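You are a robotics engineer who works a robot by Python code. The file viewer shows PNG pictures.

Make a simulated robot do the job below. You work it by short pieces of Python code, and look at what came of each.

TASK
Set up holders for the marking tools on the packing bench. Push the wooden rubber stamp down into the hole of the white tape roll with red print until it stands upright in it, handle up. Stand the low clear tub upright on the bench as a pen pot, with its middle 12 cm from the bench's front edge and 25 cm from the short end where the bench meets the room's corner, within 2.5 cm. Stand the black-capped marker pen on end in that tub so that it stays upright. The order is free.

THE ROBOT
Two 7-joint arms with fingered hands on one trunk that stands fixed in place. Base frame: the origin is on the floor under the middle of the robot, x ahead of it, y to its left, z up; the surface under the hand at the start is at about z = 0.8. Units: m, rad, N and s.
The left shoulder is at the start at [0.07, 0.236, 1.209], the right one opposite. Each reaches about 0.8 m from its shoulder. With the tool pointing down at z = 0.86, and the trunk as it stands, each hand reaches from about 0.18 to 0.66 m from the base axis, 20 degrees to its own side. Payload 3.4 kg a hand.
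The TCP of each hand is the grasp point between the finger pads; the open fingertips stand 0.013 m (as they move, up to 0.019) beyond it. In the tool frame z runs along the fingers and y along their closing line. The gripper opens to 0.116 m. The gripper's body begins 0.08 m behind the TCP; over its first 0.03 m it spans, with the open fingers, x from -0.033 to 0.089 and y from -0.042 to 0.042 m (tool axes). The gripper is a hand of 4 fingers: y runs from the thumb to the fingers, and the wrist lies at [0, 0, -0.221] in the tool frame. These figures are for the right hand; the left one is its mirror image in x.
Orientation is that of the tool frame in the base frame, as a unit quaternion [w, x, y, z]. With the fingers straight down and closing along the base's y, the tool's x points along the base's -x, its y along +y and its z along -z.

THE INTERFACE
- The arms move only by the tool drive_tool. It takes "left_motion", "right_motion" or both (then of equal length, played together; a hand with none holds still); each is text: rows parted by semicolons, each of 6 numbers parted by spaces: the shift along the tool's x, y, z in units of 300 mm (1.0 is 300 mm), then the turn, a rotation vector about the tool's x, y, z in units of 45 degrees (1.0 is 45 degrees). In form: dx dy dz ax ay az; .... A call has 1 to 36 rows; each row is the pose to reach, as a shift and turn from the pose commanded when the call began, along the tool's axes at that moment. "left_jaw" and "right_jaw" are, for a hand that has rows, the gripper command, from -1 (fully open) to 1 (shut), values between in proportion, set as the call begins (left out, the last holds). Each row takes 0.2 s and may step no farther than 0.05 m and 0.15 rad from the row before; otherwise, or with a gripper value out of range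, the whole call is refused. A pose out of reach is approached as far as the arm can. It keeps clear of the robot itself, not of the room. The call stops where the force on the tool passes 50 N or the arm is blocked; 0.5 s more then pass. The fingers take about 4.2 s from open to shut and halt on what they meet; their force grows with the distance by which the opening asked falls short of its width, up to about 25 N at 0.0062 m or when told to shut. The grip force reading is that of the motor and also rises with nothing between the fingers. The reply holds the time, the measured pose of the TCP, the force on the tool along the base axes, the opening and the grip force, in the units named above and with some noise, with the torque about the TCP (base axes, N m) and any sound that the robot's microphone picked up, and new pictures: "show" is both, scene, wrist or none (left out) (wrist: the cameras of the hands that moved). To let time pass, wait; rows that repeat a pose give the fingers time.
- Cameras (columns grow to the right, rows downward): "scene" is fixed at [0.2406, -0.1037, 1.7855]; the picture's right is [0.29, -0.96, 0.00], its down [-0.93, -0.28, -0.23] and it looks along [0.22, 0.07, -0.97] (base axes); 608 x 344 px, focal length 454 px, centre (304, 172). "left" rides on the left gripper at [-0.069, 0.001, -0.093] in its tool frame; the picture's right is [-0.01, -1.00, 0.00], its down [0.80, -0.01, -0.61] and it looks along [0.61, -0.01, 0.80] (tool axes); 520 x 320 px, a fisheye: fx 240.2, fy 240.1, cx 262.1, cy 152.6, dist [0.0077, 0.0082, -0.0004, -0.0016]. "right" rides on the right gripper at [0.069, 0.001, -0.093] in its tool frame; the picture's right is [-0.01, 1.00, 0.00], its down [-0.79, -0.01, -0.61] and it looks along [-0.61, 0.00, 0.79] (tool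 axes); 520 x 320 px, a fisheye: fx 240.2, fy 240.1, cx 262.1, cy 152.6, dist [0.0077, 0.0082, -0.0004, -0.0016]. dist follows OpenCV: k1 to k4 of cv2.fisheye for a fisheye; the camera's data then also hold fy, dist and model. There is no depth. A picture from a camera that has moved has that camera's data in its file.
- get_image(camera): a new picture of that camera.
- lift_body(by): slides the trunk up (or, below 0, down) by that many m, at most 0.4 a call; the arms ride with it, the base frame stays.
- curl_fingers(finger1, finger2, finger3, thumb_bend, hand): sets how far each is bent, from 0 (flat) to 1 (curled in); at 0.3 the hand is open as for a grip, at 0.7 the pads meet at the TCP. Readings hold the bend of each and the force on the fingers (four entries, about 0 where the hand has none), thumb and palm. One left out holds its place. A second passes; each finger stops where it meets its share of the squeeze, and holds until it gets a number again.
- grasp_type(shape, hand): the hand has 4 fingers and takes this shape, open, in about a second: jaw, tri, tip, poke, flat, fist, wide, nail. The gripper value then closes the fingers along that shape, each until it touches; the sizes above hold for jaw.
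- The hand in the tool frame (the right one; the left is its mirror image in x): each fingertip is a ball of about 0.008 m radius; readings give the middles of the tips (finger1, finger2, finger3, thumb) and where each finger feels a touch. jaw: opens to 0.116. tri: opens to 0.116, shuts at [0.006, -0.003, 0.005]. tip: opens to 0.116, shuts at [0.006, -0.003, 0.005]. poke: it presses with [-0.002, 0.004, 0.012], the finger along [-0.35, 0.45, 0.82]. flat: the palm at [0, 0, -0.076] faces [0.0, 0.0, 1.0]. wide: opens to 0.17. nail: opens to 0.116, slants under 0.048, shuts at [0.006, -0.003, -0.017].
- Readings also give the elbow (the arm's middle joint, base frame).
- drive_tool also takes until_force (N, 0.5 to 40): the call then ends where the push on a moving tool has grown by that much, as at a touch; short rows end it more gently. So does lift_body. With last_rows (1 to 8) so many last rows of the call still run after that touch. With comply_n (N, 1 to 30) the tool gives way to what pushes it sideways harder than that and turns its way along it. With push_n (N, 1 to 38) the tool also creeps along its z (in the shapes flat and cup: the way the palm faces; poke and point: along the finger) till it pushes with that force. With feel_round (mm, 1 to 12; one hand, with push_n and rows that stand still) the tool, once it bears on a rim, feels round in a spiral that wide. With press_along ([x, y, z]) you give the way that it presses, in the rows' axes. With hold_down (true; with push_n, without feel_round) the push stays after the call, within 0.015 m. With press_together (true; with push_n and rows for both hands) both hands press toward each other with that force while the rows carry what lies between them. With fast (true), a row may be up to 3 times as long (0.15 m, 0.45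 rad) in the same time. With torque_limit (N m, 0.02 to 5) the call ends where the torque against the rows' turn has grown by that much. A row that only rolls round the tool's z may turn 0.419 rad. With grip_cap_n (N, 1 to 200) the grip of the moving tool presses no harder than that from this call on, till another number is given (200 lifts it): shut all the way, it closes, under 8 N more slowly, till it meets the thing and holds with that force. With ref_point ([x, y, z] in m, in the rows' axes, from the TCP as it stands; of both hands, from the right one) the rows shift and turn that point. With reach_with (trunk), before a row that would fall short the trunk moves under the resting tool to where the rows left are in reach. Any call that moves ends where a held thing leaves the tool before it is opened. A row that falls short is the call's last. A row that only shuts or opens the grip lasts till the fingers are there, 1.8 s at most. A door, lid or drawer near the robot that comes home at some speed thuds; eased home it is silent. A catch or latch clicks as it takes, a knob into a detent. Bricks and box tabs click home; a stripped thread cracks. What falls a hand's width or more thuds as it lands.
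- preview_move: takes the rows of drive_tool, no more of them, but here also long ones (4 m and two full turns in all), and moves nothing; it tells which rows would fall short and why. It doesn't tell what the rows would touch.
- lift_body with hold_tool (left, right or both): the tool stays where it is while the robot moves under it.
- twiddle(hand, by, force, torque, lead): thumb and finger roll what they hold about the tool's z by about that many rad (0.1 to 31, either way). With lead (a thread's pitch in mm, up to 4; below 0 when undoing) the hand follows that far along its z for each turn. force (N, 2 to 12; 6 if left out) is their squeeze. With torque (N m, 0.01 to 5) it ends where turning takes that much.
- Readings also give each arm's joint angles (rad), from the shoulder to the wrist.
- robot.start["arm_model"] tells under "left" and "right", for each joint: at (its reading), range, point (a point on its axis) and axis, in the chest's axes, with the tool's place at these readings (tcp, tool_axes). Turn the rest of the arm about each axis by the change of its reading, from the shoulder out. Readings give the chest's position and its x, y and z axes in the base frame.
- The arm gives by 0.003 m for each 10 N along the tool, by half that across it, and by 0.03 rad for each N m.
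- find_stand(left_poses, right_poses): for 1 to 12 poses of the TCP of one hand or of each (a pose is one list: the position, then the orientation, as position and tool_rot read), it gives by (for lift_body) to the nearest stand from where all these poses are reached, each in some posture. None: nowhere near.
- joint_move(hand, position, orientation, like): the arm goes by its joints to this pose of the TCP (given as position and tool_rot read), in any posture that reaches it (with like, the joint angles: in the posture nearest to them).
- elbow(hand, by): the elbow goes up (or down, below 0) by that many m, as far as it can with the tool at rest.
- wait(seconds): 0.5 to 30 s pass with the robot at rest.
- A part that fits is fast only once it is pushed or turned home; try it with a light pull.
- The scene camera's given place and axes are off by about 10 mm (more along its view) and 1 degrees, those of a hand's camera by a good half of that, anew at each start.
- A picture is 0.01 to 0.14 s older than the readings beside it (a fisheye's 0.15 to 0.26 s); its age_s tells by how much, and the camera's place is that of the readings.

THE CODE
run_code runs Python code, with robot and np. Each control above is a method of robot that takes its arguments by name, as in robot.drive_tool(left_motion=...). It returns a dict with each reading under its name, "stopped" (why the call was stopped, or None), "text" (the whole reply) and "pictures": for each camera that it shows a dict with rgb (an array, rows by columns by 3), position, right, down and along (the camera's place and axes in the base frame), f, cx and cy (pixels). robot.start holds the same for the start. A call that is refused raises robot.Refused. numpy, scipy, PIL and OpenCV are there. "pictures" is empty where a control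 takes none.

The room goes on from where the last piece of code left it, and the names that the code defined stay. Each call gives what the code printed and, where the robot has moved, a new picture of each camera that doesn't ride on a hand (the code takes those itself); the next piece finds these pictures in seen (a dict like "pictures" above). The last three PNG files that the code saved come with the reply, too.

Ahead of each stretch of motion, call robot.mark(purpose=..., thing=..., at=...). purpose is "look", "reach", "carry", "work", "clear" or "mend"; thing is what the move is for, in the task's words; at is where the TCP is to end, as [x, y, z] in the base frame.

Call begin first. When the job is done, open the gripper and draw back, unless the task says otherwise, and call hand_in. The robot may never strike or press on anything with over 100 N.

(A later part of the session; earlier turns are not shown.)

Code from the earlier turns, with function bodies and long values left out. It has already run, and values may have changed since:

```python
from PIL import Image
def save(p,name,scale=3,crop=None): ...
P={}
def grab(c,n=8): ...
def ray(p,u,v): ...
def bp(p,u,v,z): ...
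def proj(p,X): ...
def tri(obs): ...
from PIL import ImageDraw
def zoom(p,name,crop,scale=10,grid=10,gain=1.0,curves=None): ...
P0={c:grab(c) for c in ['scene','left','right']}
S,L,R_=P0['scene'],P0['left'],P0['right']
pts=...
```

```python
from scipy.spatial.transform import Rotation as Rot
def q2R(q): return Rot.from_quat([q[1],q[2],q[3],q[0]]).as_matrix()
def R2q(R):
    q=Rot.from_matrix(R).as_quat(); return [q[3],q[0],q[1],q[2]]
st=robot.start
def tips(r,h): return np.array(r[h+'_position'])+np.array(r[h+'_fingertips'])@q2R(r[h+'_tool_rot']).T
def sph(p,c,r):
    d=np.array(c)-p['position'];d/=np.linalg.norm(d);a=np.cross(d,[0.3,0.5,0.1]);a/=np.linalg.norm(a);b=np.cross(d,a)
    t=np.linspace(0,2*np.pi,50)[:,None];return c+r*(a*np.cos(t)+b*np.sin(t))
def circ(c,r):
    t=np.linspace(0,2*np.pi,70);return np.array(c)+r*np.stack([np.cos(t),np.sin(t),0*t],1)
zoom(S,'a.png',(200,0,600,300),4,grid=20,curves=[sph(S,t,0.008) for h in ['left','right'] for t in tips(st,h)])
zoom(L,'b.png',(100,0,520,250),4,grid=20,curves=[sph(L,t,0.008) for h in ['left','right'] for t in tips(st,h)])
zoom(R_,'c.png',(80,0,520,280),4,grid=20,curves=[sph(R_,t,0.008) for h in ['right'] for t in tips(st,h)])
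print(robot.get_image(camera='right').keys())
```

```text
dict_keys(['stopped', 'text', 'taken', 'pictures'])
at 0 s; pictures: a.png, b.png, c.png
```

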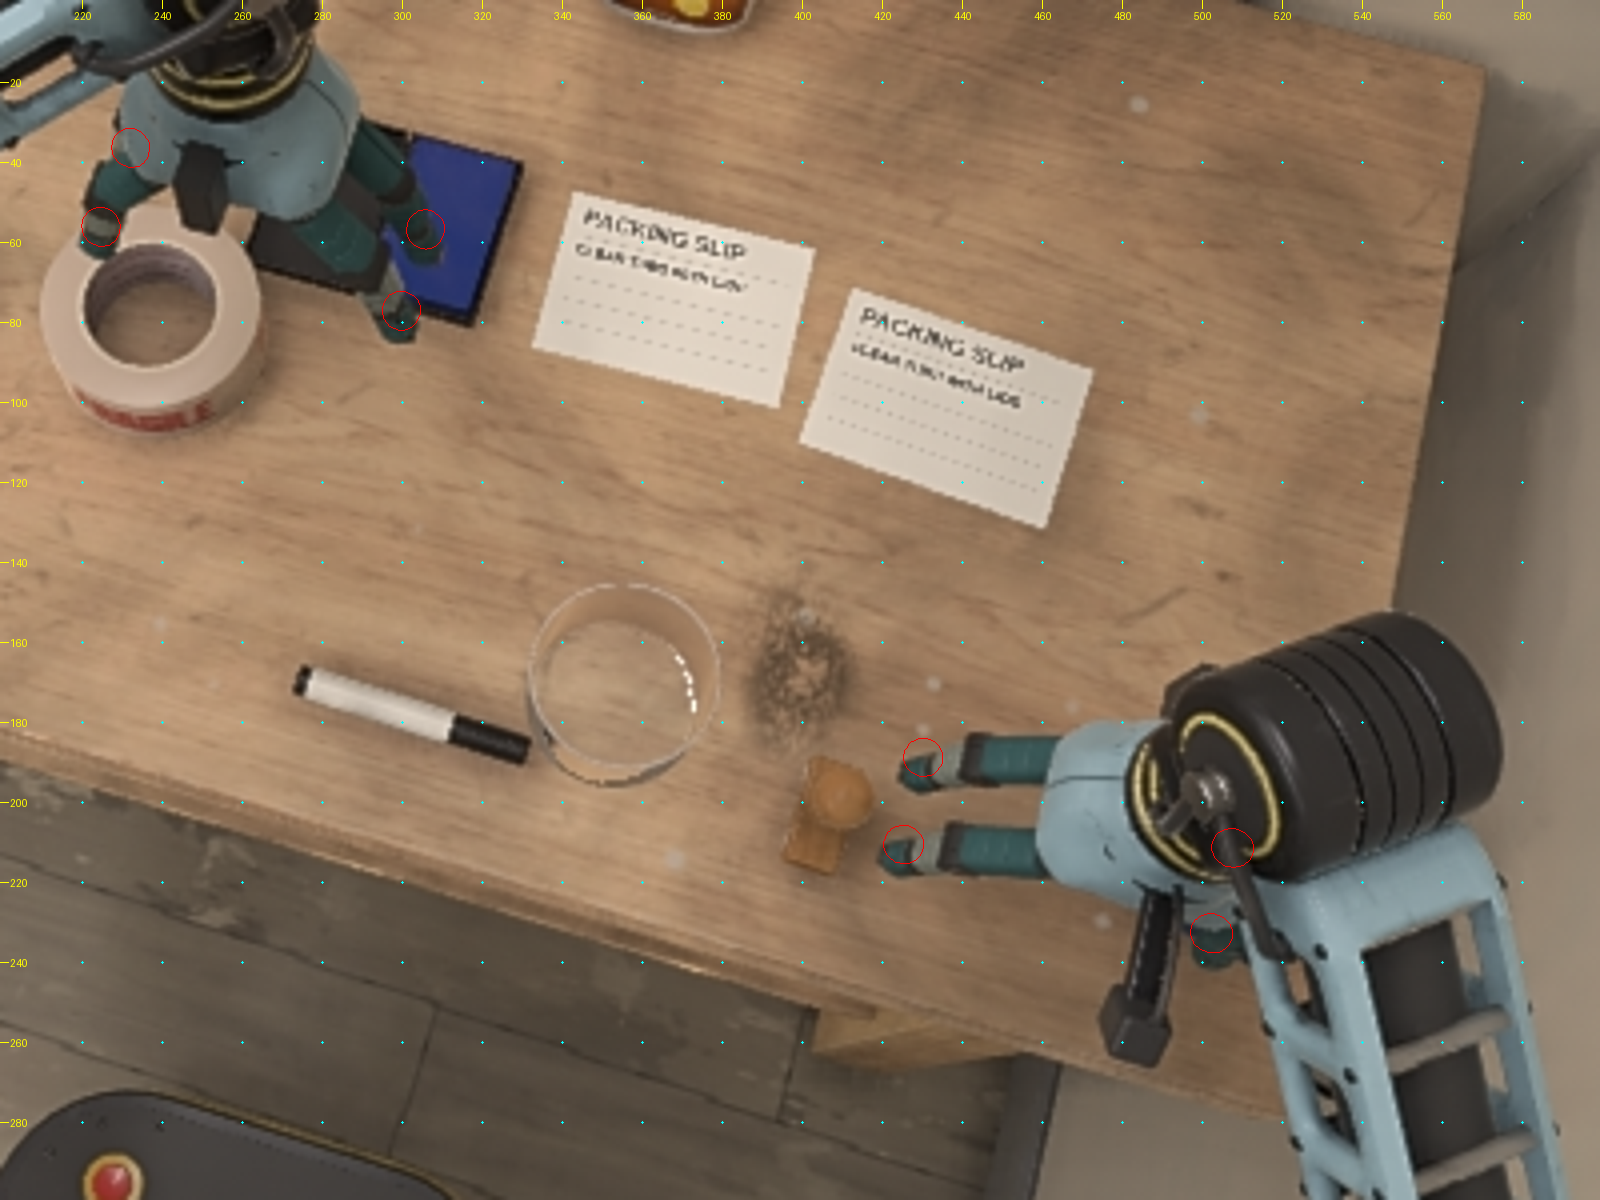

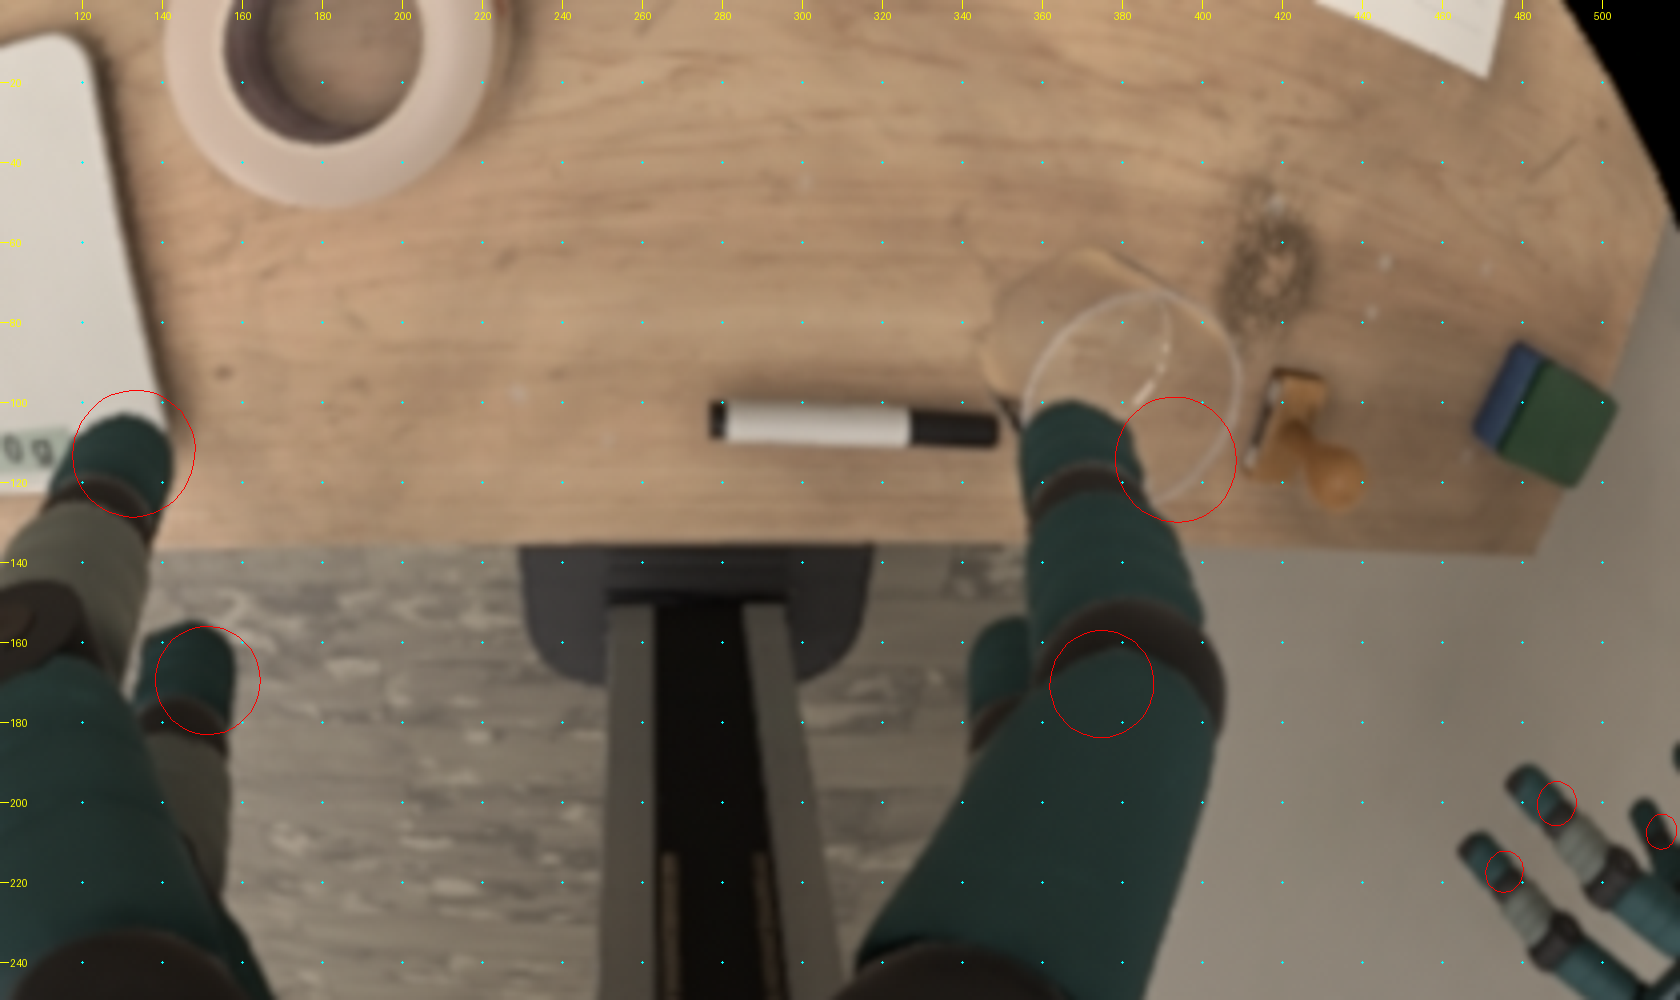

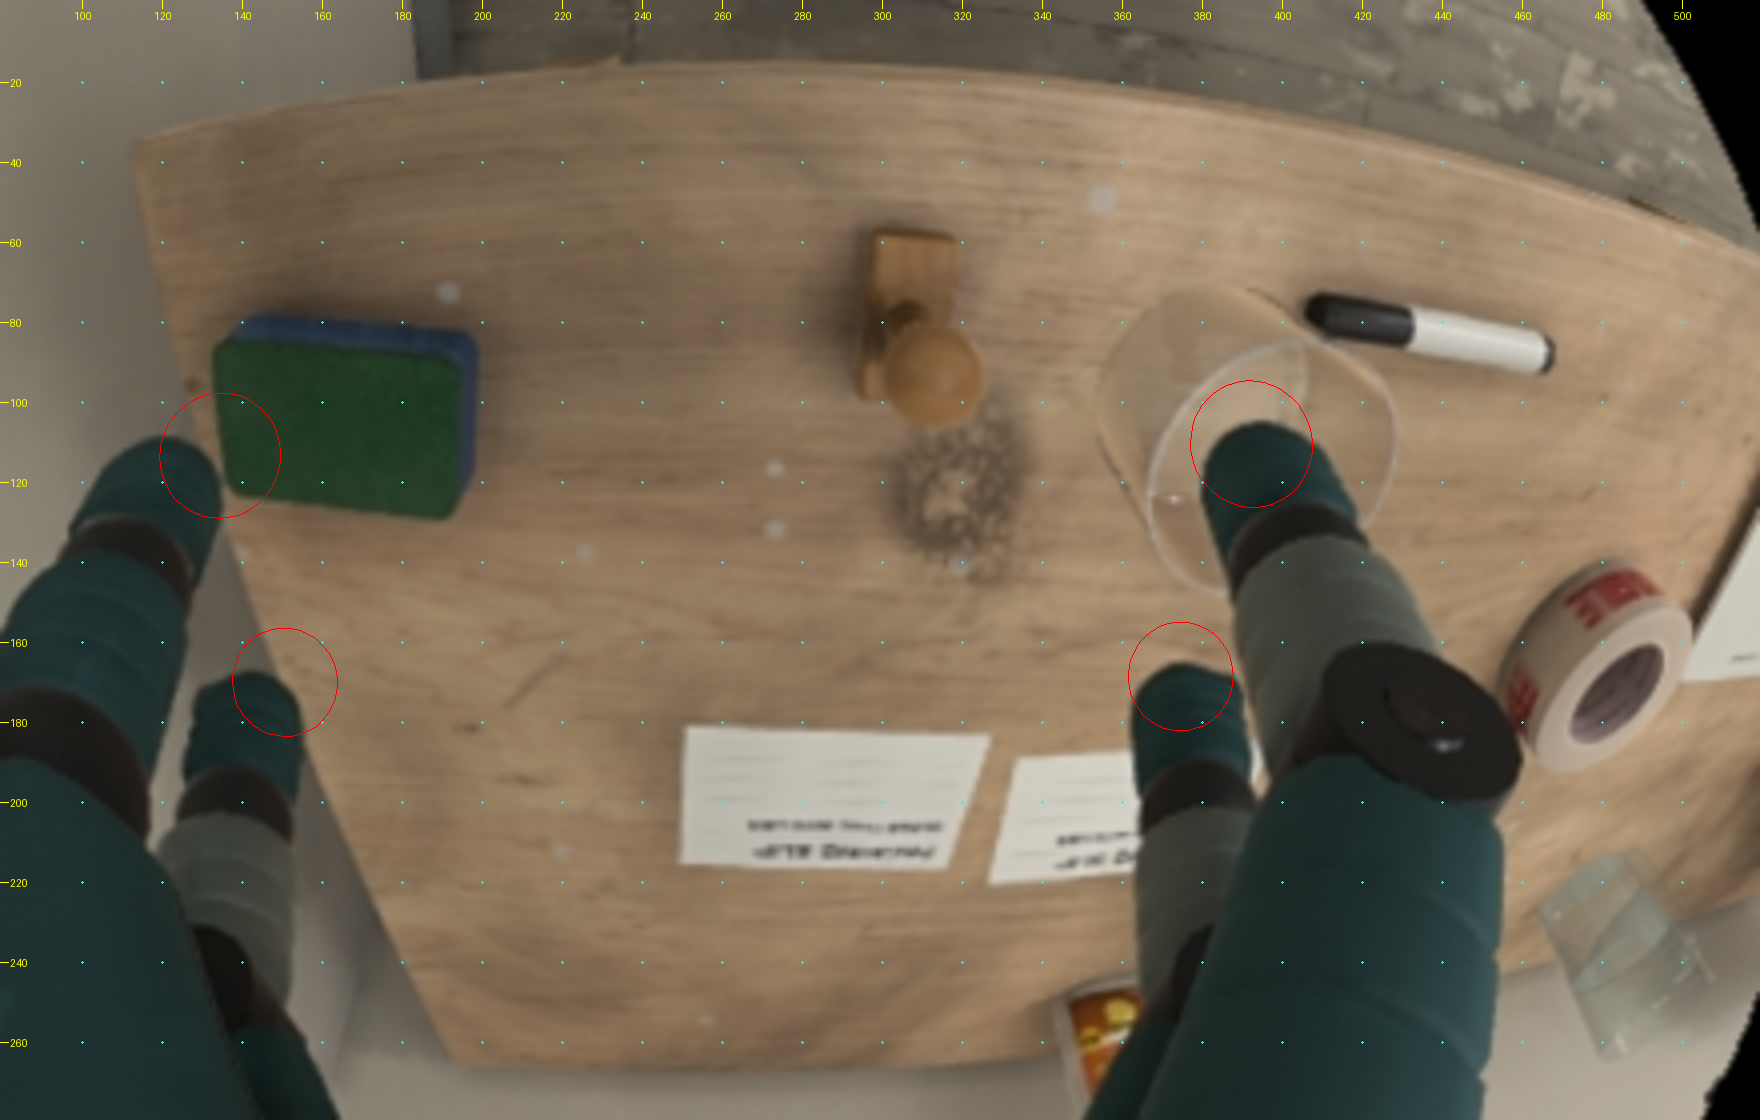

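```python
from scipy.optimize import least_squares
def corr(p,x):
    q=dict(p);M=np.stack([p['right'],p['down'],p['along']],1)
    U,_,Vt=np.linalg.svd(M);M=U@Vt
    q['position']=np.array(p['position'])+M@x[:3]
    M2=M@Rot.from_rotvec(x[3:6]).as_matrix()
    q['right'],q['down'],q['along']=M2.T
    return q
views={'S':('scene',S),'L':('left',L),'R':('right',R_)}
bench=[
 {'S':(400.7,153.5),'R':(319.5,140.5),'L':(418.5,50.7)},
 {'S':(433,170.5),'R':(273.3,131.8),'L':(445.7,65)},
 {'S':(430.3,182),'R':(273.3,116.6),'L':(442.3,77.5)},
 {'S':(368.3,214.3),'R':(355,49.3)},
 {'S':(412.3,71.2),'R':(316,216.8)},{'S':(473,91.7),'R':(249.3,215.3)},
 {'S':(460.7,131.5),'R':(250.8,181),'L':(471.3,19)},{'S':(399.2,109.8),'R':(327.2,183.2)},
 {'S':(394.3,101.5),'R':(333.5,188.8)},{'S':(403.3,61.5),'R':(326.5,220.7)},
 {'S':(484.2,25.3),'R':(256,254.5)},{'S':(499.3,103.3),'R':(219.7,212)},
 {'S':(467.7,176),'R':(225.8,137.5),'L':(471,66.5)},{'S':(475,229.5),'R':(191.5,72.5),'L':(466,113.5)},
 {'S':(505,143.5),'R':(197,181.5),'L':(500,30.5)},{'S':(239.5,155.3),'L':(229,97.7)},
 {'S':(571,16.5),'R':(193,266.3)},{'R':(111.5,36.5),'L':(483,138)},{'S':(304,131.5),'L':(300.5,45)}]
tl,tr=tips(st,'left'),tips(st,'right')
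known=[('R',tr[0],(395.5,120.5),2),('R',tr[1],(376,178.5),2),('R',tr[2],(141.5,181),2),('R',tr[3],(119.5,124.5),2),
('L',tl[0],(128.5,117.5),2),('L',tl[1],(146,167.5),2),('L',tl[2],(354,167),2),('L',tl[3],(369,115),2),
('S',tl[1],(224.5,59.5),1),('S',tl[2],(299,80.5),1),('S',tl[3],(305.5,61),1),('S',tr[1],(429,193),1),('S',tr[0],(424,213.5),1),('S',tr[3],(503,236.5),1),
('L',tr[1],(481,195.5),1.5),('L',tr[0],(469,212),1.5),('L',tr[2],(510.5,203),1.5)]
ci={'scene':0,'left':1,'right':2}
zprior=[0.8,0.02]
def BA(verbose=True):
    def res(x):
        V={k:corr(p,x[6*ci[c]:6*ci[c]+6]) for k,(c,p) in views.items()}
        r=[]
        for i,b in enumerate(bench):
            X=[x[19+2*i],x[20+2*i],x[18]]
            for k,uv in b.items(): r+=list((proj(V[k],X)-uv)/0.5)
        for k,X,uv,s in known: r+=list((proj(V[k],X)-uv)/s)
        r+=list(x[:18]/np.array([.01,.01,.015,.017,.017,.017]+[.006]*3+[.01]*3+[.006]*3+[.01]*3))
        r.append((x[18]-zprior[0])/zprior[1])
        return np.array(r)
    x0=[0]*18+[0.8]
    for b in bench:
        k=list(b)[0]; x0+=list(bp(views[k][1],*b[k],0.8)[:2])
    s=least_squares(res,x0,loss='soft_l1')
    cov=np.linalg.inv(s.jac.T@s.jac)
    if verbose:
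        print(s.x[:18].reshape(3,6),s.x[18]);print(np.sqrt(np.diag(cov))[:21]);print(np.round(s.fun,1))
    return {c:s.x[6*i:6*i+6] for c,i in ci.items()},s.x[18]
CAL,ZB=BA()
Sc,Lc,Rc=corr(S,CAL['scene']),corr(L,CAL['left']),corr(R_,CAL['right'])
```

```text
[[ 0.0014  0.0014  0.0003  0.009  -0.     -0.0035]
 [ 0.01   -0.0009 -0.0111 -0.0124 -0.0046  0.012 ]
 [ 0.0025 -0.0054  0.0077  0.0037  0.0032  0.0007]] 0.7990704965912994
[0.0044 0.0048 0.0024 0.0057 0.0051 0.0027 0.001  0.001  0.0012 0.0051
 0.0032 0.0028 0.0011 0.0008 0.0011 0.0042 0.0051 0.0034 0.0019 0.0014
 0.0014]
[ 0.5 -0.1  0.4 -0.1  0.1 -0.  -0.2 -0.4 -0.1 -0.1  0.3  0.2 -0.1 -0.3
  0.  -0.1  0.2  0.2 -0.2 -0.2 -0.2 -0.1  0.2 -0.2  0.2 -0.4  0.1  0.2
  0.2  0.3 -0.1  0.1 -0.3 -0.  -0.2 -0.2 -0.3  0.3 -0.2  0.3 -0.4  0.3
 -0.3  0.4 -0.4 -0.  -0.4  0.   0.1  0.2  0.2  0.4 -0.2  0.1 -0.2  0.2
 -0.2 -0.1 -0.1 -0.   0.2  0.1  0.1  0.2  0.1 -0.3  0.2 -0.8  0.6 -0.1
  0.4 -0.  -0.3  0.2  0.3  0.1 -0.2 -0.   0.1 -0.3  0.1 -1.5 -0.1  0.5
 -0.9  0.8 -0.1  0.2  0.  -0.2  0.2 -0.4 -0.   0.7 -0.4  0.2  1.  -0.6
 -0.1 -0.   0.4  0.3  0.2  0.1 -0.3 -0.4  0.  -0.1  0.4  0.1 -0.  -0.6
  0.5 -0.4  0.6  0.8 -1.3  0.3  0.   0.2 -0.3  0.5  7.  -9.6  0.1  0.1
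  0.   0.5 -0.  -0.2  1.7 -0.2 -1.8 -1.2 -0.5  1.2  0.4 -0.9  1.3  0.4
  0.3  0.1 -0. ]
at 0 s; pictures: none, as the robot has not moved
```

```python
known[-1]=('L',tr[3],(510.5,203),1.5)
CAL,ZB=BA(False);print(CAL,ZB)
Sc,Lc,Rc=corr(S,CAL['scene']),corr(L,CAL['left']),corr(R_,CAL['right'])
print('front edge',[bp(Lc,*uv,ZB) for uv in [(483,138),(400,135.8),(330,135.2),(200,135.8),(140,136.8),(10,143)]])
print('side',[bp(Sc,*uv,ZB) for uv in [(571,16.5),(547.5,150)]],[bp(Rc,*uv,ZB) for uv in [(111.5,36.5),(193,266.3),(140,143)]])
print('knob',tri([(Sc,409.8,199),(Rc,313,93.7),(Lc,433.5,119)]))
print('capb',tri([(Sc,312.3,181.5),(Rc,430.5,81.3),(Lc,326,106.3)]))
print('tail',tri([(Sc,273.5,169.3),(Lc,277,104.5)]),'capend',tri([(Sc,331.5,187.3),(Lc,348.5,107.2),(Rc,408,77)]))
def fitcirc(obs,z0):
    def res(x):
        return [np.linalg.norm(bp(p,u,v,x[2])[:2]-x[:2])-x[3] for p,l in obs for u,v in l]
    c=np.mean([bp(obs[0][0],u,v,z0) for u,v in obs[0][1]],0)
    s=least_squares(res,[c[0],c[1],z0,0.04]);return s.x,np.std(s.fun)
rim=fitcirc([(Sc,[(355,146),(332.3,168),(379.3,168),(355,191),(339,152),(372,151.6),(372,185),(339,185)]),
(Rc,[(367,123),(380,97),(405,85.5),(428,110),(422,128),(380,146),(420,89.5)]),(Lc,[(356,102),(370,79.3),(390,73),(409,95),(400,116.5),(390,124.3)])],0.86)
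print('rim',rim)
print('tub base',fitcirc([(Sc,[(353,196.3),(331,175),(340,192),(365,192.5)]),(Rc,[(353.5,100),(382,71),(362,81.5)]),(Lc,[(370,61.5),(343.5,87),(350,72)])],0.8))
hole=fitcirc([(Sc,[(220.3,76),(253.7,76),(237,60.3),(237,90.7),(225,65.5),(249,86)]),(Lc,[(155.5,12),(205.3,10),(180,35.8),(162,28),(198,28)])],0.85);print('hole',hole)
print('roll',fitcirc([(Sc,[(209.3,76),(264.7,76),(237,51),(237,101.5)]),(Lc,[(140.5,12),(222.5,10),(181,51.5),(152,40)])],0.85))
for z in [0.815,0.82,0.825]:
    print(z,[bp(Rc,*uv,z) for uv in [(298,58.5),(319,59.5),(294.5,99)]],[bp(Sc,*uv,z) for uv in [(402.5,188.3),(395.5,213),(408.5,217)]],[bp(Lc,*uv,z) for uv in [(420.5,93.5),(431.5,95),(413,119.5),(423.5,120.5)]])
print('sponge',[bp(Rc,*uv,0.8) for uv in [(199,83),(141,77)]])
```

```text
{'scene': array([ 0.0015,  0.0009,  0.0005,  0.0085, -0.0003, -0.0024]), 'left': array([ 0.0101, -0.0007, -0.0109, -0.0113, -0.0056,  0.0132]), 'right': array([ 0.0025, -0.0054,  0.0076,  0.0044,  0.0034,  0.0018])} 0.7991149465586513
front edge [array([ 0.3903, -0.5465,  0.7991]), array([ 0.389 , -0.2464,  0.7991]), array([ 0.388 , -0.0801,  0.7991]), array([0.3884, 0.1815, 0.7991]), array([0.3897, 0.3187, 0.7991]), array([0.3893, 0.8506, 0.7991])]
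side [array([ 1.0397, -0.5457,  0.7991]), array([ 0.6843, -0.5473,  0.7991])] [array([ 0.3888, -0.5455,  0.7991]), array([ 1.0453, -0.5472,  0.7991]), array([ 0.5796, -0.5456,  0.7991])]
knob (array([ 0.4698, -0.2656,  0.8599]), [0.0009312302415102396, 0.0008539871938797624, 0.00010653696200789028])
capb (array([ 0.4575, -0.0588,  0.8099]), [0.0003724099953521476, 0.0009127779994800726, 0.0009931448349670845])
tail (array([0.4594, 0.0307, 0.8079]), [0.0007966561710348878, 0.0007966561710349152]) capend (array([ 0.4567, -0.1034,  0.8077]), [0.0007055680977481583, 0.0005719665945121998, 0.0009372486976439821])
rim (array([ 0.4989, -0.1402,  0.8647,  0.0493]), np.float64(0.0006012903526132023))
tub base (array([ 0.4994, -0.139 ,  0.8012,  0.0481]), np.float64(0.0007231353655701714))
hole (array([0.6338, 0.1702, 0.8477, 0.0373]), np.float64(0.000448518250179288))
roll (array([0.6336, 0.1711, 0.845 , 0.062 ]), np.float64(0.00034349958186177283))
0.815 [array([ 0.4392, -0.2796,  0.815 ]), array([ 0.4395, -0.2514,  0.815 ]), array([ 0.4982, -0.2813,  0.815 ])] [array([ 0.4986, -0.2519,  0.815 ]), array([ 0.4414, -0.2505,  0.815 ]), array([ 0.4411, -0.2794,  0.815 ])] [array([ 0.5   , -0.2508,  0.815 ]), array([ 0.4997, -0.2803,  0.815 ]), array([ 0.4408, -0.2531,  0.815 ]), array([ 0.4399, -0.2824,  0.815 ])]
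0.82 [array([ 0.4379, -0.2804,  0.82  ]), array([ 0.4382, -0.2527,  0.82  ]), array([ 0.496 , -0.2821,  0.82  ])] [array([ 0.4972, -0.2512,  0.82  ]), array([ 0.4404, -0.2498,  0.82  ]), array([ 0.4401, -0.2785,  0.82  ])] [array([ 0.502 , -0.2467,  0.82  ]), array([ 0.5017, -0.2758,  0.82  ]), array([ 0.4436, -0.249 ,  0.82  ]), array([ 0.4427, -0.2779,  0.82  ])]
0.825 [array([ 0.4366, -0.2812,  0.825 ]), array([ 0.4369, -0.2539,  0.825 ]), array([ 0.4937, -0.2828,  0.825 ])] [array([ 0.4959, -0.2504,  0.825 ]), array([ 0.4393, -0.249 ,  0.825 ]), array([ 0.439 , -0.2776,  0.825 ])] [array([ 0.504 , -0.2426,  0.825 ]), array([ 0.5037, -0.2714,  0.825 ]), array([ 0.4464, -0.2449,  0.825 ]), array([ 0.4455, -0.2734,  0.825 ])]
sponge [array([ 0.4763, -0.4176,  0.8   ]), array([ 0.4587, -0.5083,  0.8   ])]
at 0 s; pictures: none, as the robot has not moved
```

```python
print('wall foot',[bp(Sc,*uv,0) for uv in [(453,265),(436,342)]],[bp(Rc,*uv,0) for uv in [(193,3),(193,17)]])
print('skirt top',[ (z,bp(Sc,464.5,267,z),bp(Rc,183.5,17,z)) for z in [0.06,0.08,0.1]])
ez=np.array([0,0,1.])
def Rdown(yaw=0,tilt=0):
    # yaw: heading of u (deg); tool z leans toward u by tilt; tool x = -u when straight down
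    a,t=np.radians(yaw),np.radians(tilt);u=np.array([np.cos(a),np.sin(a),0])
    z=np.sin(t)*u-np.cos(t)*ez;x=-np.cos(t)*u-np.sin(t)*ez
    return np.stack([x,np.cross(z,x),z],1)
FL=np.diag([-1.,-1,1])
def pose(p,R): return [float(v) for v in list(p)+R2q(R)]
knob=np.array([0.470,-0.266,0.860]);rollc=np.array([0.6337,0.1705,0.860])
for t in [0,15,20,25,30,35,40,45,50]:
    a=robot.find_stand(left_poses=[pose(knob,Rdown(-51,t)),pose(rollc,Rdown(-10,t))])
    b=robot.find_stand(right_poses=[pose(knob,Rdown(0,t)),pose(rollc,Rdown(36,t)),pose(rollc+[0,0,.07],Rdown(36,t))])
    print(t,a['text'],'|',b['text'])
```

```text
wall foot [array([ 0.4785, -0.6339,  0.    ]), array([ 0.186 , -0.6336,  0.    ])] [array([ 0.3683, -0.6286,  0.    ]), array([ 0.4343, -0.6341,  0.    ])]
skirt top [(0.06, array([ 0.4758, -0.6587,  0.06  ]), array([ 0.4252, -0.6604,  0.06  ])), (0.08, array([ 0.473 , -0.6522,  0.08  ]), array([ 0.424 , -0.6542,  0.08  ])), (0.1, array([ 0.4703, -0.6458,  0.1   ]), array([ 0.4227, -0.6479,  0.1   ]))]
0 by: None | by: None
15 by: None | by: None
20 by: None | by: None
25 by: None | by: None
30 by: -0.1 | by: None
35 by: -0.1 | by: None
40 by: -0.1 | by: None
45 by: -0.2 | by: None
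50 by: -0.2 | by: None
at 0 s; pictures: scene
```

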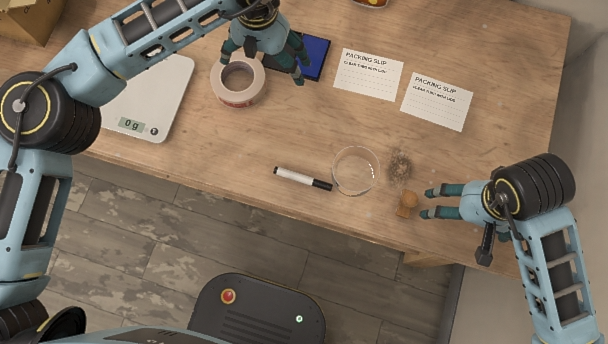

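```python
AM=st['arm_model']
def fk(h,q,chest=None):
    m=AM[h];cp=np.array(st['chest position'] if chest is None else chest);CA=np.array(st['chest axes']).T
    R=np.eye(3);t=np.zeros(3);pts=[]
    for i in range(7):
        p=np.array(m['point'][i]);a=np.array(m['axis'][i]);a=a/np.linalg.norm(a)
        pts.append(cp+CA@(R@p+t))
        Ri=Rot.from_rotvec(a*(q[i]-m['at'][i])).as_matrix()
        t=R@(p-Ri@p)+t;R=R@Ri
    return cp+CA@(R@np.array(m['tcp'])+t),CA@R@np.array(m['tool_axes']).T,np.array(pts)
def ik(h,p,R,q0,dz=0):
    rg=np.array(AM[h]['range']);ch=np.array(st['chest position'])+[0,0,dz];q0=np.clip(q0,rg[:,0]+.031,rg[:,1]-.031)
    def res(q):
        a,b,_=fk(h,q,ch);return np.r_[(a-p)*10,Rot.from_matrix(b@R.T).as_rotvec()*2,(q-q0)*0.01]
    s=least_squares(res,q0,bounds=(rg[:,0]+.03,rg[:,1]-.03))
    a,b,pts=fk(h,s.x,ch);return s.x,np.linalg.norm(a-p),np.linalg.norm(s.fun[3:6])/2,pts
for h in ['left','right']: print(fk(h,st[h+'_joint angles']))
from scipy.spatial.transform import Slerp
from scipy.interpolate import PchipInterpolator
CMD={h:(np.array(st[h+'_position']),q2R(st[h+'_tool_rot'])) for h in ['left','right']}
def rows(h,poses):
    p0,R0=CMD[h];out=[]
    for p,R in poses:
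        d=R0.T@(np.array(p)-p0)/0.3;a=Rot.from_matrix(R0.T@R).as_rotvec()/(np.pi/4)
        out.append(' '.join('%.5f'%v for v in np.r_[d,a]))
    return '; '.join(out)
for t in [20,25,30,35]:
  for dz in [0,-0.05,-0.1,-0.15]:
    q,e,er,pts=ik('left',knob,Rdown(-51,t),st['left_joint angles'],dz);print(t,dz,q,round(e,4),round(er,3),pts[3],pts[5])
print(robot.preview_move(left_motion=rows('left',[(knob+[-0.03,0.04,0.09],Rdown(-51,35)),(knob,Rdown(-51,35))]))['text'])
```

```text
(array([0.5705, 0.0668, 1.0907]), array([[-1.    , -0.    ,  0.0016],
       [-0.    ,  1.    , -0.    ],
       [-0.0016, -0.    , -1.    ]]), array([[0.0694, 0.1693, 1.2075],
       [0.0694, 0.2362, 1.2075],
       [0.1488, 0.2511, 1.2215],
       [0.3391, 0.2578, 1.2568],
       [0.4266, 0.2106, 1.2762],
       [0.5702, 0.0668, 1.3122],
       [0.5703, 0.0668, 1.2572]]))
(array([ 0.4237, -0.3292,  1.0406]), array([[-1.    , -0.0016,  0.0019],
       [-0.0016,  1.    , -0.0014],
       [-0.0019, -0.0014, -1.    ]]), array([[ 0.0694, -0.1691,  1.2075],
       [ 0.0694, -0.236 ,  1.2075],
       [ 0.0967, -0.3096,  1.1835],
       [ 0.1864, -0.4748,  1.1371],
       [ 0.275 , -0.4425,  1.1743],
       [ 0.4232, -0.3289,  1.262 ],
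       [ 0.4233, -0.329 ,  1.207 ]]))
20 0 [ 1.1689 -0.3714 -1.5712  0.8764 -2.106   1.0268 -1.1433] 0.0213 0.098 [0.2944 0.1102 1.1119] [ 0.408  -0.1686  1.0635]
20 -0.05 [ 1.3014 -0.3714 -1.5711  0.924  -1.9889  1.0964 -1.1174] 0.0175 0.085 [0.3051 0.1102 1.0924] [ 0.4111 -0.1741  1.0631]
20 -0.1 [ 1.4412 -0.3714 -1.571   0.953  -1.8588  1.1474 -1.102 ] 0.0155 0.077 [0.3119 0.1102 1.0759] [ 0.4127 -0.1772  1.0628]
20 -0.15 [ 1.5842 -0.3714 -1.5708  0.9617 -1.7203  1.1844 -1.101 ] 0.0148 0.076 [0.3139 0.1102 1.0608] [ 0.4131 -0.1781  1.0622]
25 0 [ 1.1482 -0.3714 -1.5714  0.8841 -2.1688  0.9844 -1.1138] 0.0134 0.059 [0.2924 0.1102 1.1072] [ 0.403  -0.1695  1.0574]
25 -0.05 [ 1.2824 -0.3714 -1.5713  0.9371 -2.0526  1.0588 -1.0854] 0.0095 0.045 [0.3038 0.1102 1.0879] [ 0.4057 -0.1756  1.0576]
25 -0.1 [ 1.4249 -0.3714 -1.5712  0.9703 -1.9213  1.112  -1.0678] 0.0075 0.037 [0.3113 0.1102 1.0719] [ 0.407  -0.1789  1.0578]
25 -0.15 [ 1.5714 -0.3714 -1.5709  0.9816 -1.7792  1.1489 -1.066 ] 0.0068 0.034 [0.3139 0.1102 1.0576] [ 0.4074 -0.18    1.0577]
30 0 [ 1.1248 -0.3714 -1.5722  0.8915 -2.2405  0.9406 -1.0778] 0.0055 0.023 [0.29   0.1102 1.102 ] [ 0.3974 -0.1704  1.0503]
30 -0.05 [ 1.2619 -0.3714 -1.5742  0.951  -2.1235  1.02   -1.0459] 0.0016 0.007 [0.3023 0.1102 1.0831] [ 0.3995 -0.177   1.0513]
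30 -0.1 [ 1.4868 -0.3714 -1.6745  0.9956 -1.8739  1.0117 -0.9954] 0.0 0.0 [0.3128 0.1103 1.084 ] [ 0.4003 -0.1799  1.0518]
30 -0.15 [ 1.5867 -0.3614 -1.611   1.0208 -1.8041  1.084  -1.0082] 0.0 0.0 [0.3151 0.1127 1.0603] [ 0.4003 -0.1799  1.0518]
35 0 [ 1.2725 -0.3714 -1.8261  0.9318 -2.0949  0.7717 -0.8981] 0.0 0.0 [0.3013 0.111  1.1286] [ 0.3901 -0.1673  1.0415]
35 -0.05 [ 1.3851 -0.3308 -1.7696  1.0499 -2.0415  0.856  -0.8755] 0.0 0.0 [0.3137 0.1207 1.1059] [ 0.3901 -0.1673  1.0415]
35 -0.1 [ 1.4802 -0.3052 -1.6982  1.12   -1.9815  0.938  -0.8825] 0.0 0.0 [0.3204 0.1269 1.081 ] [ 0.3901 -0.1673  1.0415]
35 -0.15 [ 1.5706 -0.293  -1.6252  1.1503 -1.9112  1.0142 -0.9053] 0.0 0.0 [0.323  0.1298 1.0559] [ 0.3901 -0.1673  1.0415]
every row is in reach
left fingertips at the last pose, as now bent (base frame): [[0.532, -0.238, 0.869], [0.512, -0.214, 0.847], [0.409, -0.297, 0.847], [0.429, -0.321, 0.869]]
at 0 s; pictures: scene
```

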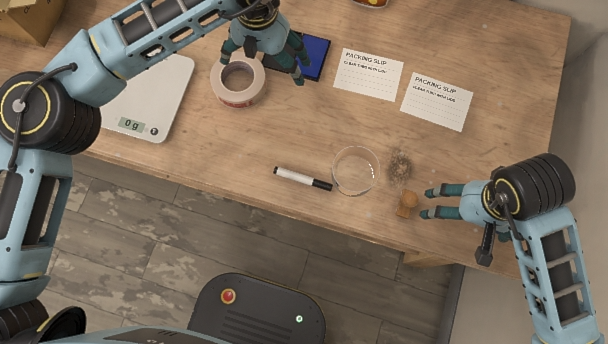

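```python
tubT=np.array([0.509,-0.296,0.799])
for dz in [0,-0.08]:
  for yw,t in [(-55,30),(-62,30),(-70,30),(-70,27),(-62,33),(-62,35)]:
    q,e,er,pts=ik('left',knob,Rdown(yw,t),st['left_joint angles'],dz);print(dz,yw,t,q,round(e,4),round(er,3))
  q,e,er,pts=ik('left',rollc,Rdown(-30,30),q,dz);print('roll',q,e,er,pts[3])
  q,e,er,pts=ik('left',np.array([0.457,-0.072,0.812]),Rdown(-91,0),q,dz);print('marker',q,e,er,pts[3])
  for yw in [-45,-55,-70,-90]:
    q2,e,er,pts=ik('left',tubT+[0,0,0.107],Rdown(yw,90),q,dz);print('stand',yw,q2,round(e,4),round(er,3),pts[3],pts[5])
  for p in [(0.42,-0.44,1.06),(0.499,-0.14,0.853),(0.509,-0.296,0.853)]:
    q2,e,er,pts=ik('right',np.array(p),Rdown(0,0),st['right_joint angles'],dz);print('right',q2,round(e,4),round(er,3),pts[3])
print(robot.find_stand(left_poses=[pose(knob,Rdown(-65,30)),pose(rollc,Rdown(-30,30)),pose([0.457,-0.072,0.812],Rdown(-91,0)),pose(tubT+[0,0,0.107],Rdown(-65,90))])['text'])
```

```text
0 -55 30 [ 1.1333 -0.3714 -1.5726  0.8709 -2.1801  0.9205 -1.1831] 0.0044 0.018
0 -62 30 [ 1.1475 -0.3714 -1.5731  0.8325 -2.066   0.8915 -1.3776] 0.0033 0.014
0 -70 30 [ 1.1612 -0.3714 -1.5727  0.787  -1.9296  0.8715 -1.6101] 0.0035 0.015
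0 -70 27 [ 1.1699 -0.3714 -1.5716  0.796  -1.933   0.9091 -1.5983] 0.0086 0.036
0 -62 33 [ 1.2636 -0.3663 -1.7816  0.8589 -1.8837  0.7513 -1.2941] 0.0 0.0
0 -62 35 [ 1.2611 -0.3367 -1.7895  0.9068 -1.9258  0.714  -1.2498] 0.0 0.0
roll [ 1.3611  0.6606 -1.7462  1.3046 -1.7695  0.7197 -1.3558] 5.794159551708562e-06 2.0087653693966134e-05 [0.2966 0.3818 1.154 ]
marker [ 1.3354 -0.0856 -1.8535  1.0783 -1.6616  1.2322 -1.9461] 7.4152617502871835e-06 5.7463903409593e-05 [0.3303 0.1854 1.1367]
stand -45 [ 0.6559 -0.3548 -1.3802  0.7437 -1.5905 -0.4702 -2.4594] 0.0 0.0 [0.2242 0.1147 1.0153] [ 0.3524 -0.1394  0.9061]
stand -55 [ 0.7916 -0.2856 -1.5471  0.7485 -1.7618 -0.4051 -2.061 ] 0.0 0.0 [0.2509 0.1316 1.0292] [ 0.3819 -0.1146  0.9061]
stand -70 [ 1.0241 -0.3649 -2.0373  0.5109 -2.0056 -0.5927 -1.2513] 0.0 0.0 [0.2732 0.1146 1.0684] [ 0.4332 -0.0878  0.9061]
stand -90 [ 0.6497 -0.3339 -0.7073  0.7941 -1.57    0.727  -2.972 ] 0.03 0.235 [0.2394 0.1289 1.0198] [ 0.4663 -0.0681  0.968 ]
right [ 0.807   1.3437 -0.4718  1.7611 -1.6663  1.9393  1.8811] 0.0 0.0 [ 0.1407 -0.4996  1.1746]
right [ 0.8494  0.478  -0.9801  1.5108 -2.2147  1.7015  2.367 ] 0.0 0.0 [ 0.2705 -0.3407  1.0518]
right [ 0.7741  0.7895 -0.8332  1.4918 -2.106   1.6251  2.0536] 0.0 0.0 [ 0.2284 -0.4153  1.0725]
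-0.08 -55 30 [ 1.4471 -0.3664 -1.6986  0.9711 -1.8529  0.9593 -1.0948] 0.0 0.0
-0.08 -62 30 [ 1.4283 -0.3493 -1.6689  0.9527 -1.7937  0.9464 -1.2865] 0.0 0.0
-0.08 -70 30 [ 1.4033 -0.3439 -1.6273  0.9082 -1.7208  0.9513 -1.5208] 0.0 0.0
-0.08 -70 27 [ 1.3784 -0.3714 -1.5717  0.8652 -1.7646  1.0246 -1.546 ] 0.0025 0.012
-0.08 -62 33 [ 1.4207 -0.3029 -1.6782  1.0301 -1.846   0.8924 -1.2315] 0.0 0.0
-0.08 -62 35 [ 1.4147 -0.2748 -1.6844  1.0758 -1.8841  0.8572 -1.1951] 0.0 0.0
roll [ 1.4648  0.7304 -1.65    1.4247 -1.7415  0.8976 -1.3448] 5.306288635637191e-06 2.100627937599201e-05 [0.2908 0.3974 1.1017]
marker [ 1.4697 -0.0184 -1.7497  1.2347 -1.609   1.3706 -1.8931] 6.024529662178092e-06 4.8649877630522524e-05 [0.3405 0.2029 1.0949]
stand -45 [ 0.3457 -0.3714 -0.8033  1.1483 -2.8323  0.0518 -1.8739] 0.0104 0.102 [0.172  0.1177 0.9015] [ 0.3692 -0.1148  0.8971]
stand -55 [ 0.4196 -0.3556 -0.8314  1.1216 -2.3887  0.1108 -2.2335] 0.0 0.0 [0.1885 0.1211 0.9079] [ 0.382  -0.1146  0.906 ]
stand -70 [ 1.1307 -0.1376 -1.7418  0.9904 -1.9045 -0.3173 -1.559 ] 0.0 0.0 [0.309  0.1707 1.0093] [ 0.4332 -0.0879  0.9061]
stand -90 [ 0.7122 -0.371  -0.6124  0.8247 -1.5695  0.8258 -2.972 ] 0.0146 0.118 [0.2499 0.1216 0.9544] [ 0.4865 -0.0697  0.9352]
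right [ 1.9257  1.3663 -1.5034  1.6525 -1.4582  1.9771  1.8827] 0.0 0.0 [ 0.147  -0.4981  1.1583]
right [ 0.9675  0.4928 -0.9264  1.6017 -2.1104  1.8706  2.4222] 0.0 0.0 [ 0.2865 -0.3452  0.9988]
right [ 0.8865  0.823  -0.7786  1.5831 -2.0251  1.8042  2.0946] 0.0 0.0 [ 0.2378 -0.4229  1.0164]
by: -0.2
at 0 s; pictures: scene
```

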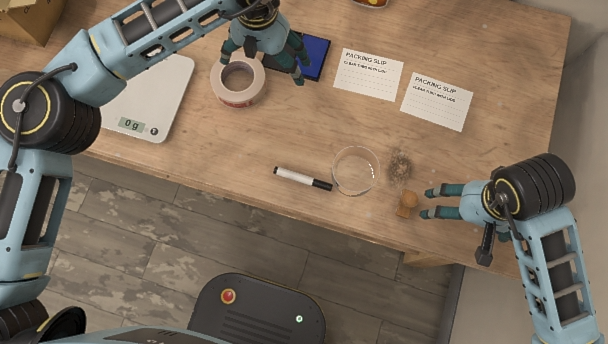

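```python
from scipy.interpolate import BSpline
CMD={h:(np.array(st[h+'_position']),Rdown(0,0)) for h in ['left','right']}
def path(h,wps,n=None,step=0.035,astep=0.12,ease=True):
    # rounded path from the commanded pose via wps (control points) to the last
    W=[CMD[h]]+[(np.array(p,float),R) for p,R in wps];m=len(W);k=min(2,m-1)
    kn=np.r_[[0]*k,np.linspace(0,1,m-k+1),[1]*k]
    sp=BSpline(kn,np.array([np.r_[w[0],i] for i,w in enumerate(W)]),k)
    sl=Slerp(np.arange(m),Rot.from_matrix([w[1] for w in W]))
    t=np.linspace(0,1,600);X=sp(t);Rs=sl(np.clip(X[:,3],0,m-1))
    ds=np.maximum(np.linalg.norm(np.diff(X[:,:3],axis=0),axis=1)/step,(Rs[:-1].inv()*Rs[1:]).magnitude()/astep)+1e-9
    s=np.r_[0,np.cumsum(ds)]
    if n is None: n=max(2,int(np.ceil(s[-1]+(2 if ease else 0))))
    w=np.ones(n)
    if ease:
        for i in range(n): w[i]=min(1,(i+1)/3,(n-i)/3)
    tt=np.interp(np.cumsum(w)/w.sum()*s[-1],s,t);X=sp(tt)
    return [(x[:3],sl(np.clip(x[3],0,m-1)).as_matrix()) for x in X]
LAST=[st]
def show(r,hs):
    print('t',r['time_s'],'stopped',r['stopped'],'chest',r.get('chest position'))
    for h in hs:
        print(h,{k[len(h)+1:]:v for k,v in r.items() if k.startswith(h)})
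        print('  err',np.array(r[h+'_position'])-CMD[h][0],np.degrees(Rot.from_matrix(q2R(r[h+'_tool_rot'])@CMD[h][1].T).as_rotvec()))
    print({k:v for k,v in r.items() if k not in st and not k.startswith(('left','right'))})
def go(left=None,right=None,preview=False,**kw):
    M={h:p for h,p in [('left',left),('right',right)] if p}
    n=max(len(p) for p in M.values())
    a={h+'_motion':rows(h,p+[p[-1]]*(n-len(p))) for h,p in M.items()}
    if preview: print(n,robot.preview_move(**a)['text']);return
    r=robot.drive_tool(**a,**kw);LAST.append(r)
    for h,p in M.items():
        CMD[h]=(np.array(p[-1][0]),p[-1][1])
    show(r,M)
    if r['stopped'] or 'push_n' in kw:
        for h in M: CMD[h]=(np.array(r[h+'_position']),CMD[h][1])
    return r
def jaw(w): return float(1-2*w/0.116)
Rs=Rdown(-62,35)
pre=knob-0.065*Rs[:,2]
Rr=Rdown(90,0);park=np.array([0.45,-0.42,1.03])
pl=path('left',[(knob-0.14*Rs[:,2]+[0,0,.02],Rdown(-55,31)),(pre,Rs)])
pr=path('right',[(park,Rr)],astep=0.14)
print(len(pl),len(pr))
go(pl,pr,preview=True)
for a,b in zip(pl,pr):print(a[0],b[0])
```

```text
15 14
15 every row is in reach
left fingertips at the last pose, as now bent (base frame): [[0.518, -0.216, 0.921], [0.503, -0.189, 0.9], [0.386, -0.251, 0.9], [0.401, -0.278, 0.921]]
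right fingertips at the last pose, as now bent (base frame): [[0.383, -0.439, 1.027], [0.383, -0.401, 1.027], [0.515, -0.401, 1.027], [0.515, -0.439, 1.027]]
[0.5698 0.0557 1.0861] [ 0.4277 -0.3324  1.0391]
[0.5599 0.0374 1.0792] [ 0.429  -0.3374  1.0386]
[0.5459 0.0112 1.0691] [ 0.4309 -0.3449  1.0378]
[ 0.5328 -0.0138  1.059 ] [ 0.4328 -0.3524  1.0371]
[ 0.5207 -0.0375  1.049 ] [ 0.4347 -0.3599  1.0363]
[ 0.5095 -0.0598  1.039 ] [ 0.4366 -0.3674  1.0355]
[ 0.4993 -0.0808  1.0292] [ 0.4385 -0.3749  1.0347]
[ 0.49   -0.1006  1.0194] [ 0.4405 -0.3825  1.0339]
[ 0.4818 -0.119   1.0097] [ 0.4424 -0.39    1.0331]
[ 0.4744 -0.1361  1.0001] [ 0.4443 -0.3975  1.0324]
[ 0.4644 -0.1617  0.9842] [ 0.4462 -0.405   1.0316]
[ 0.4555 -0.1887  0.9646] [ 0.4481 -0.4125  1.0308]
[ 0.4503 -0.2136  0.9414] [ 0.4494 -0.4175  1.0303]
[ 0.4506 -0.2276  0.9232] [ 0.45 -0.42  1.03]
at 0 s; pictures: scene
```

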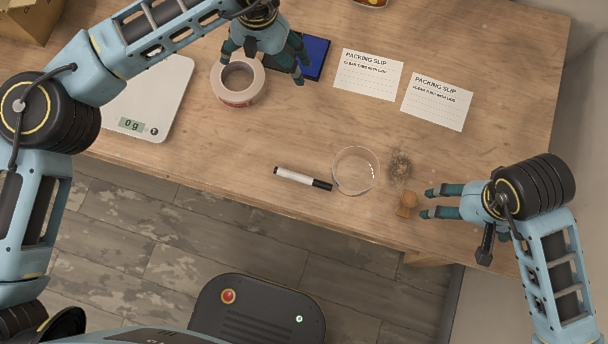

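```python
robot.mark(purpose='reach',thing='wooden rubber stamp',at=[float(v) for v in knob])
r=go(pl,pr,left_jaw=jaw(0.05))
def look(cs):
    return [corr(grab(c,5),CAL[c]) for c in cs]
S1,L1,R1=look(['scene','left','right'])
cv=[sph(L1,t,0.008) for t in tips(r,'left')]
zoom(L1,'a.png',(60,0,460,260),4,grid=20,curves=cv+[sph(L1,knob,0.015)])
zoom(R1,'b.png',(100,40,420,300),5,grid=20,curves=[sph(R1,t,0.008) for t in tips(r,'left')]+[sph(R1,knob,0.015)])
```

```text
t 4.4 stopped None chest [0.0021, -0.0029, 1.2103]
left {'position': [0.4505, -0.2325, 0.9153], 'tool_rot': [0.259, 0.49, 0.818, -0.153], 'force': [0.4, -0.3, 0.6], 'ft_torque': [0.02, -0.03, 0.02], 'opening': 0.0496, 'grasp_force': 0.1, 'shape': 'jaw', 'bend': [0.53, 0.53, 0.53, 0.53], 'finger forces': [0.1, 0.0, 0.0, 0.1, 0.1, 0.1], 'fingertips': [[-0.0197, 0.0332, 0.0052], [0.019, 0.033, 0.0049], [0.019, -0.0329, 0.0045], [-0.0194, -0.033, 0.0045]], 'joint angles': [1.365, -0.115, -1.712, 1.332, -2.046, 0.859, -1.042], 'elbow': [0.3349, 0.1764, 1.1511], "joints allow a turn about the tool's z of": [2.094, -3.84]}
  err [-0.002   0.0006  0.0021] [ 0.0791 -0.186   0.2184]
right {'position': [0.4483, -0.4201, 1.0309], 'tool_rot': [0.002, 0.707, -0.707, -0.002], 'force': [0.0, 0.2, -0.1], 'ft_torque': [0.0, 0.0, 0.0], 'opening': 0.116, 'grasp_force': 0.1, 'shape': 'jaw', 'bend': [0.3, 0.3, 0.3, 0.3], 'finger forces': [0.0, 0.0, 0.0, 0.0, 0.1, 0.0], 'fingertips': [[0.0193, 0.0652, 0.0049], [-0.0192, 0.0657, 0.0049], [-0.0188, -0.0664, 0.0047], [0.0185, -0.0651, 0.0056]], 'joint angles': [0.995, 1.279, -0.752, 1.716, -1.693, 1.852, 0.353], 'elbow': [0.1628, -0.4909, 1.1754], "joints allow a turn about the tool's z of": [2.618, -3.316]}
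  err [-0.0017 -0.0001  0.0009] [-0.      0.3242 -0.    ]
{}
at 4 s; pictures: scene, a.png, b.png
```

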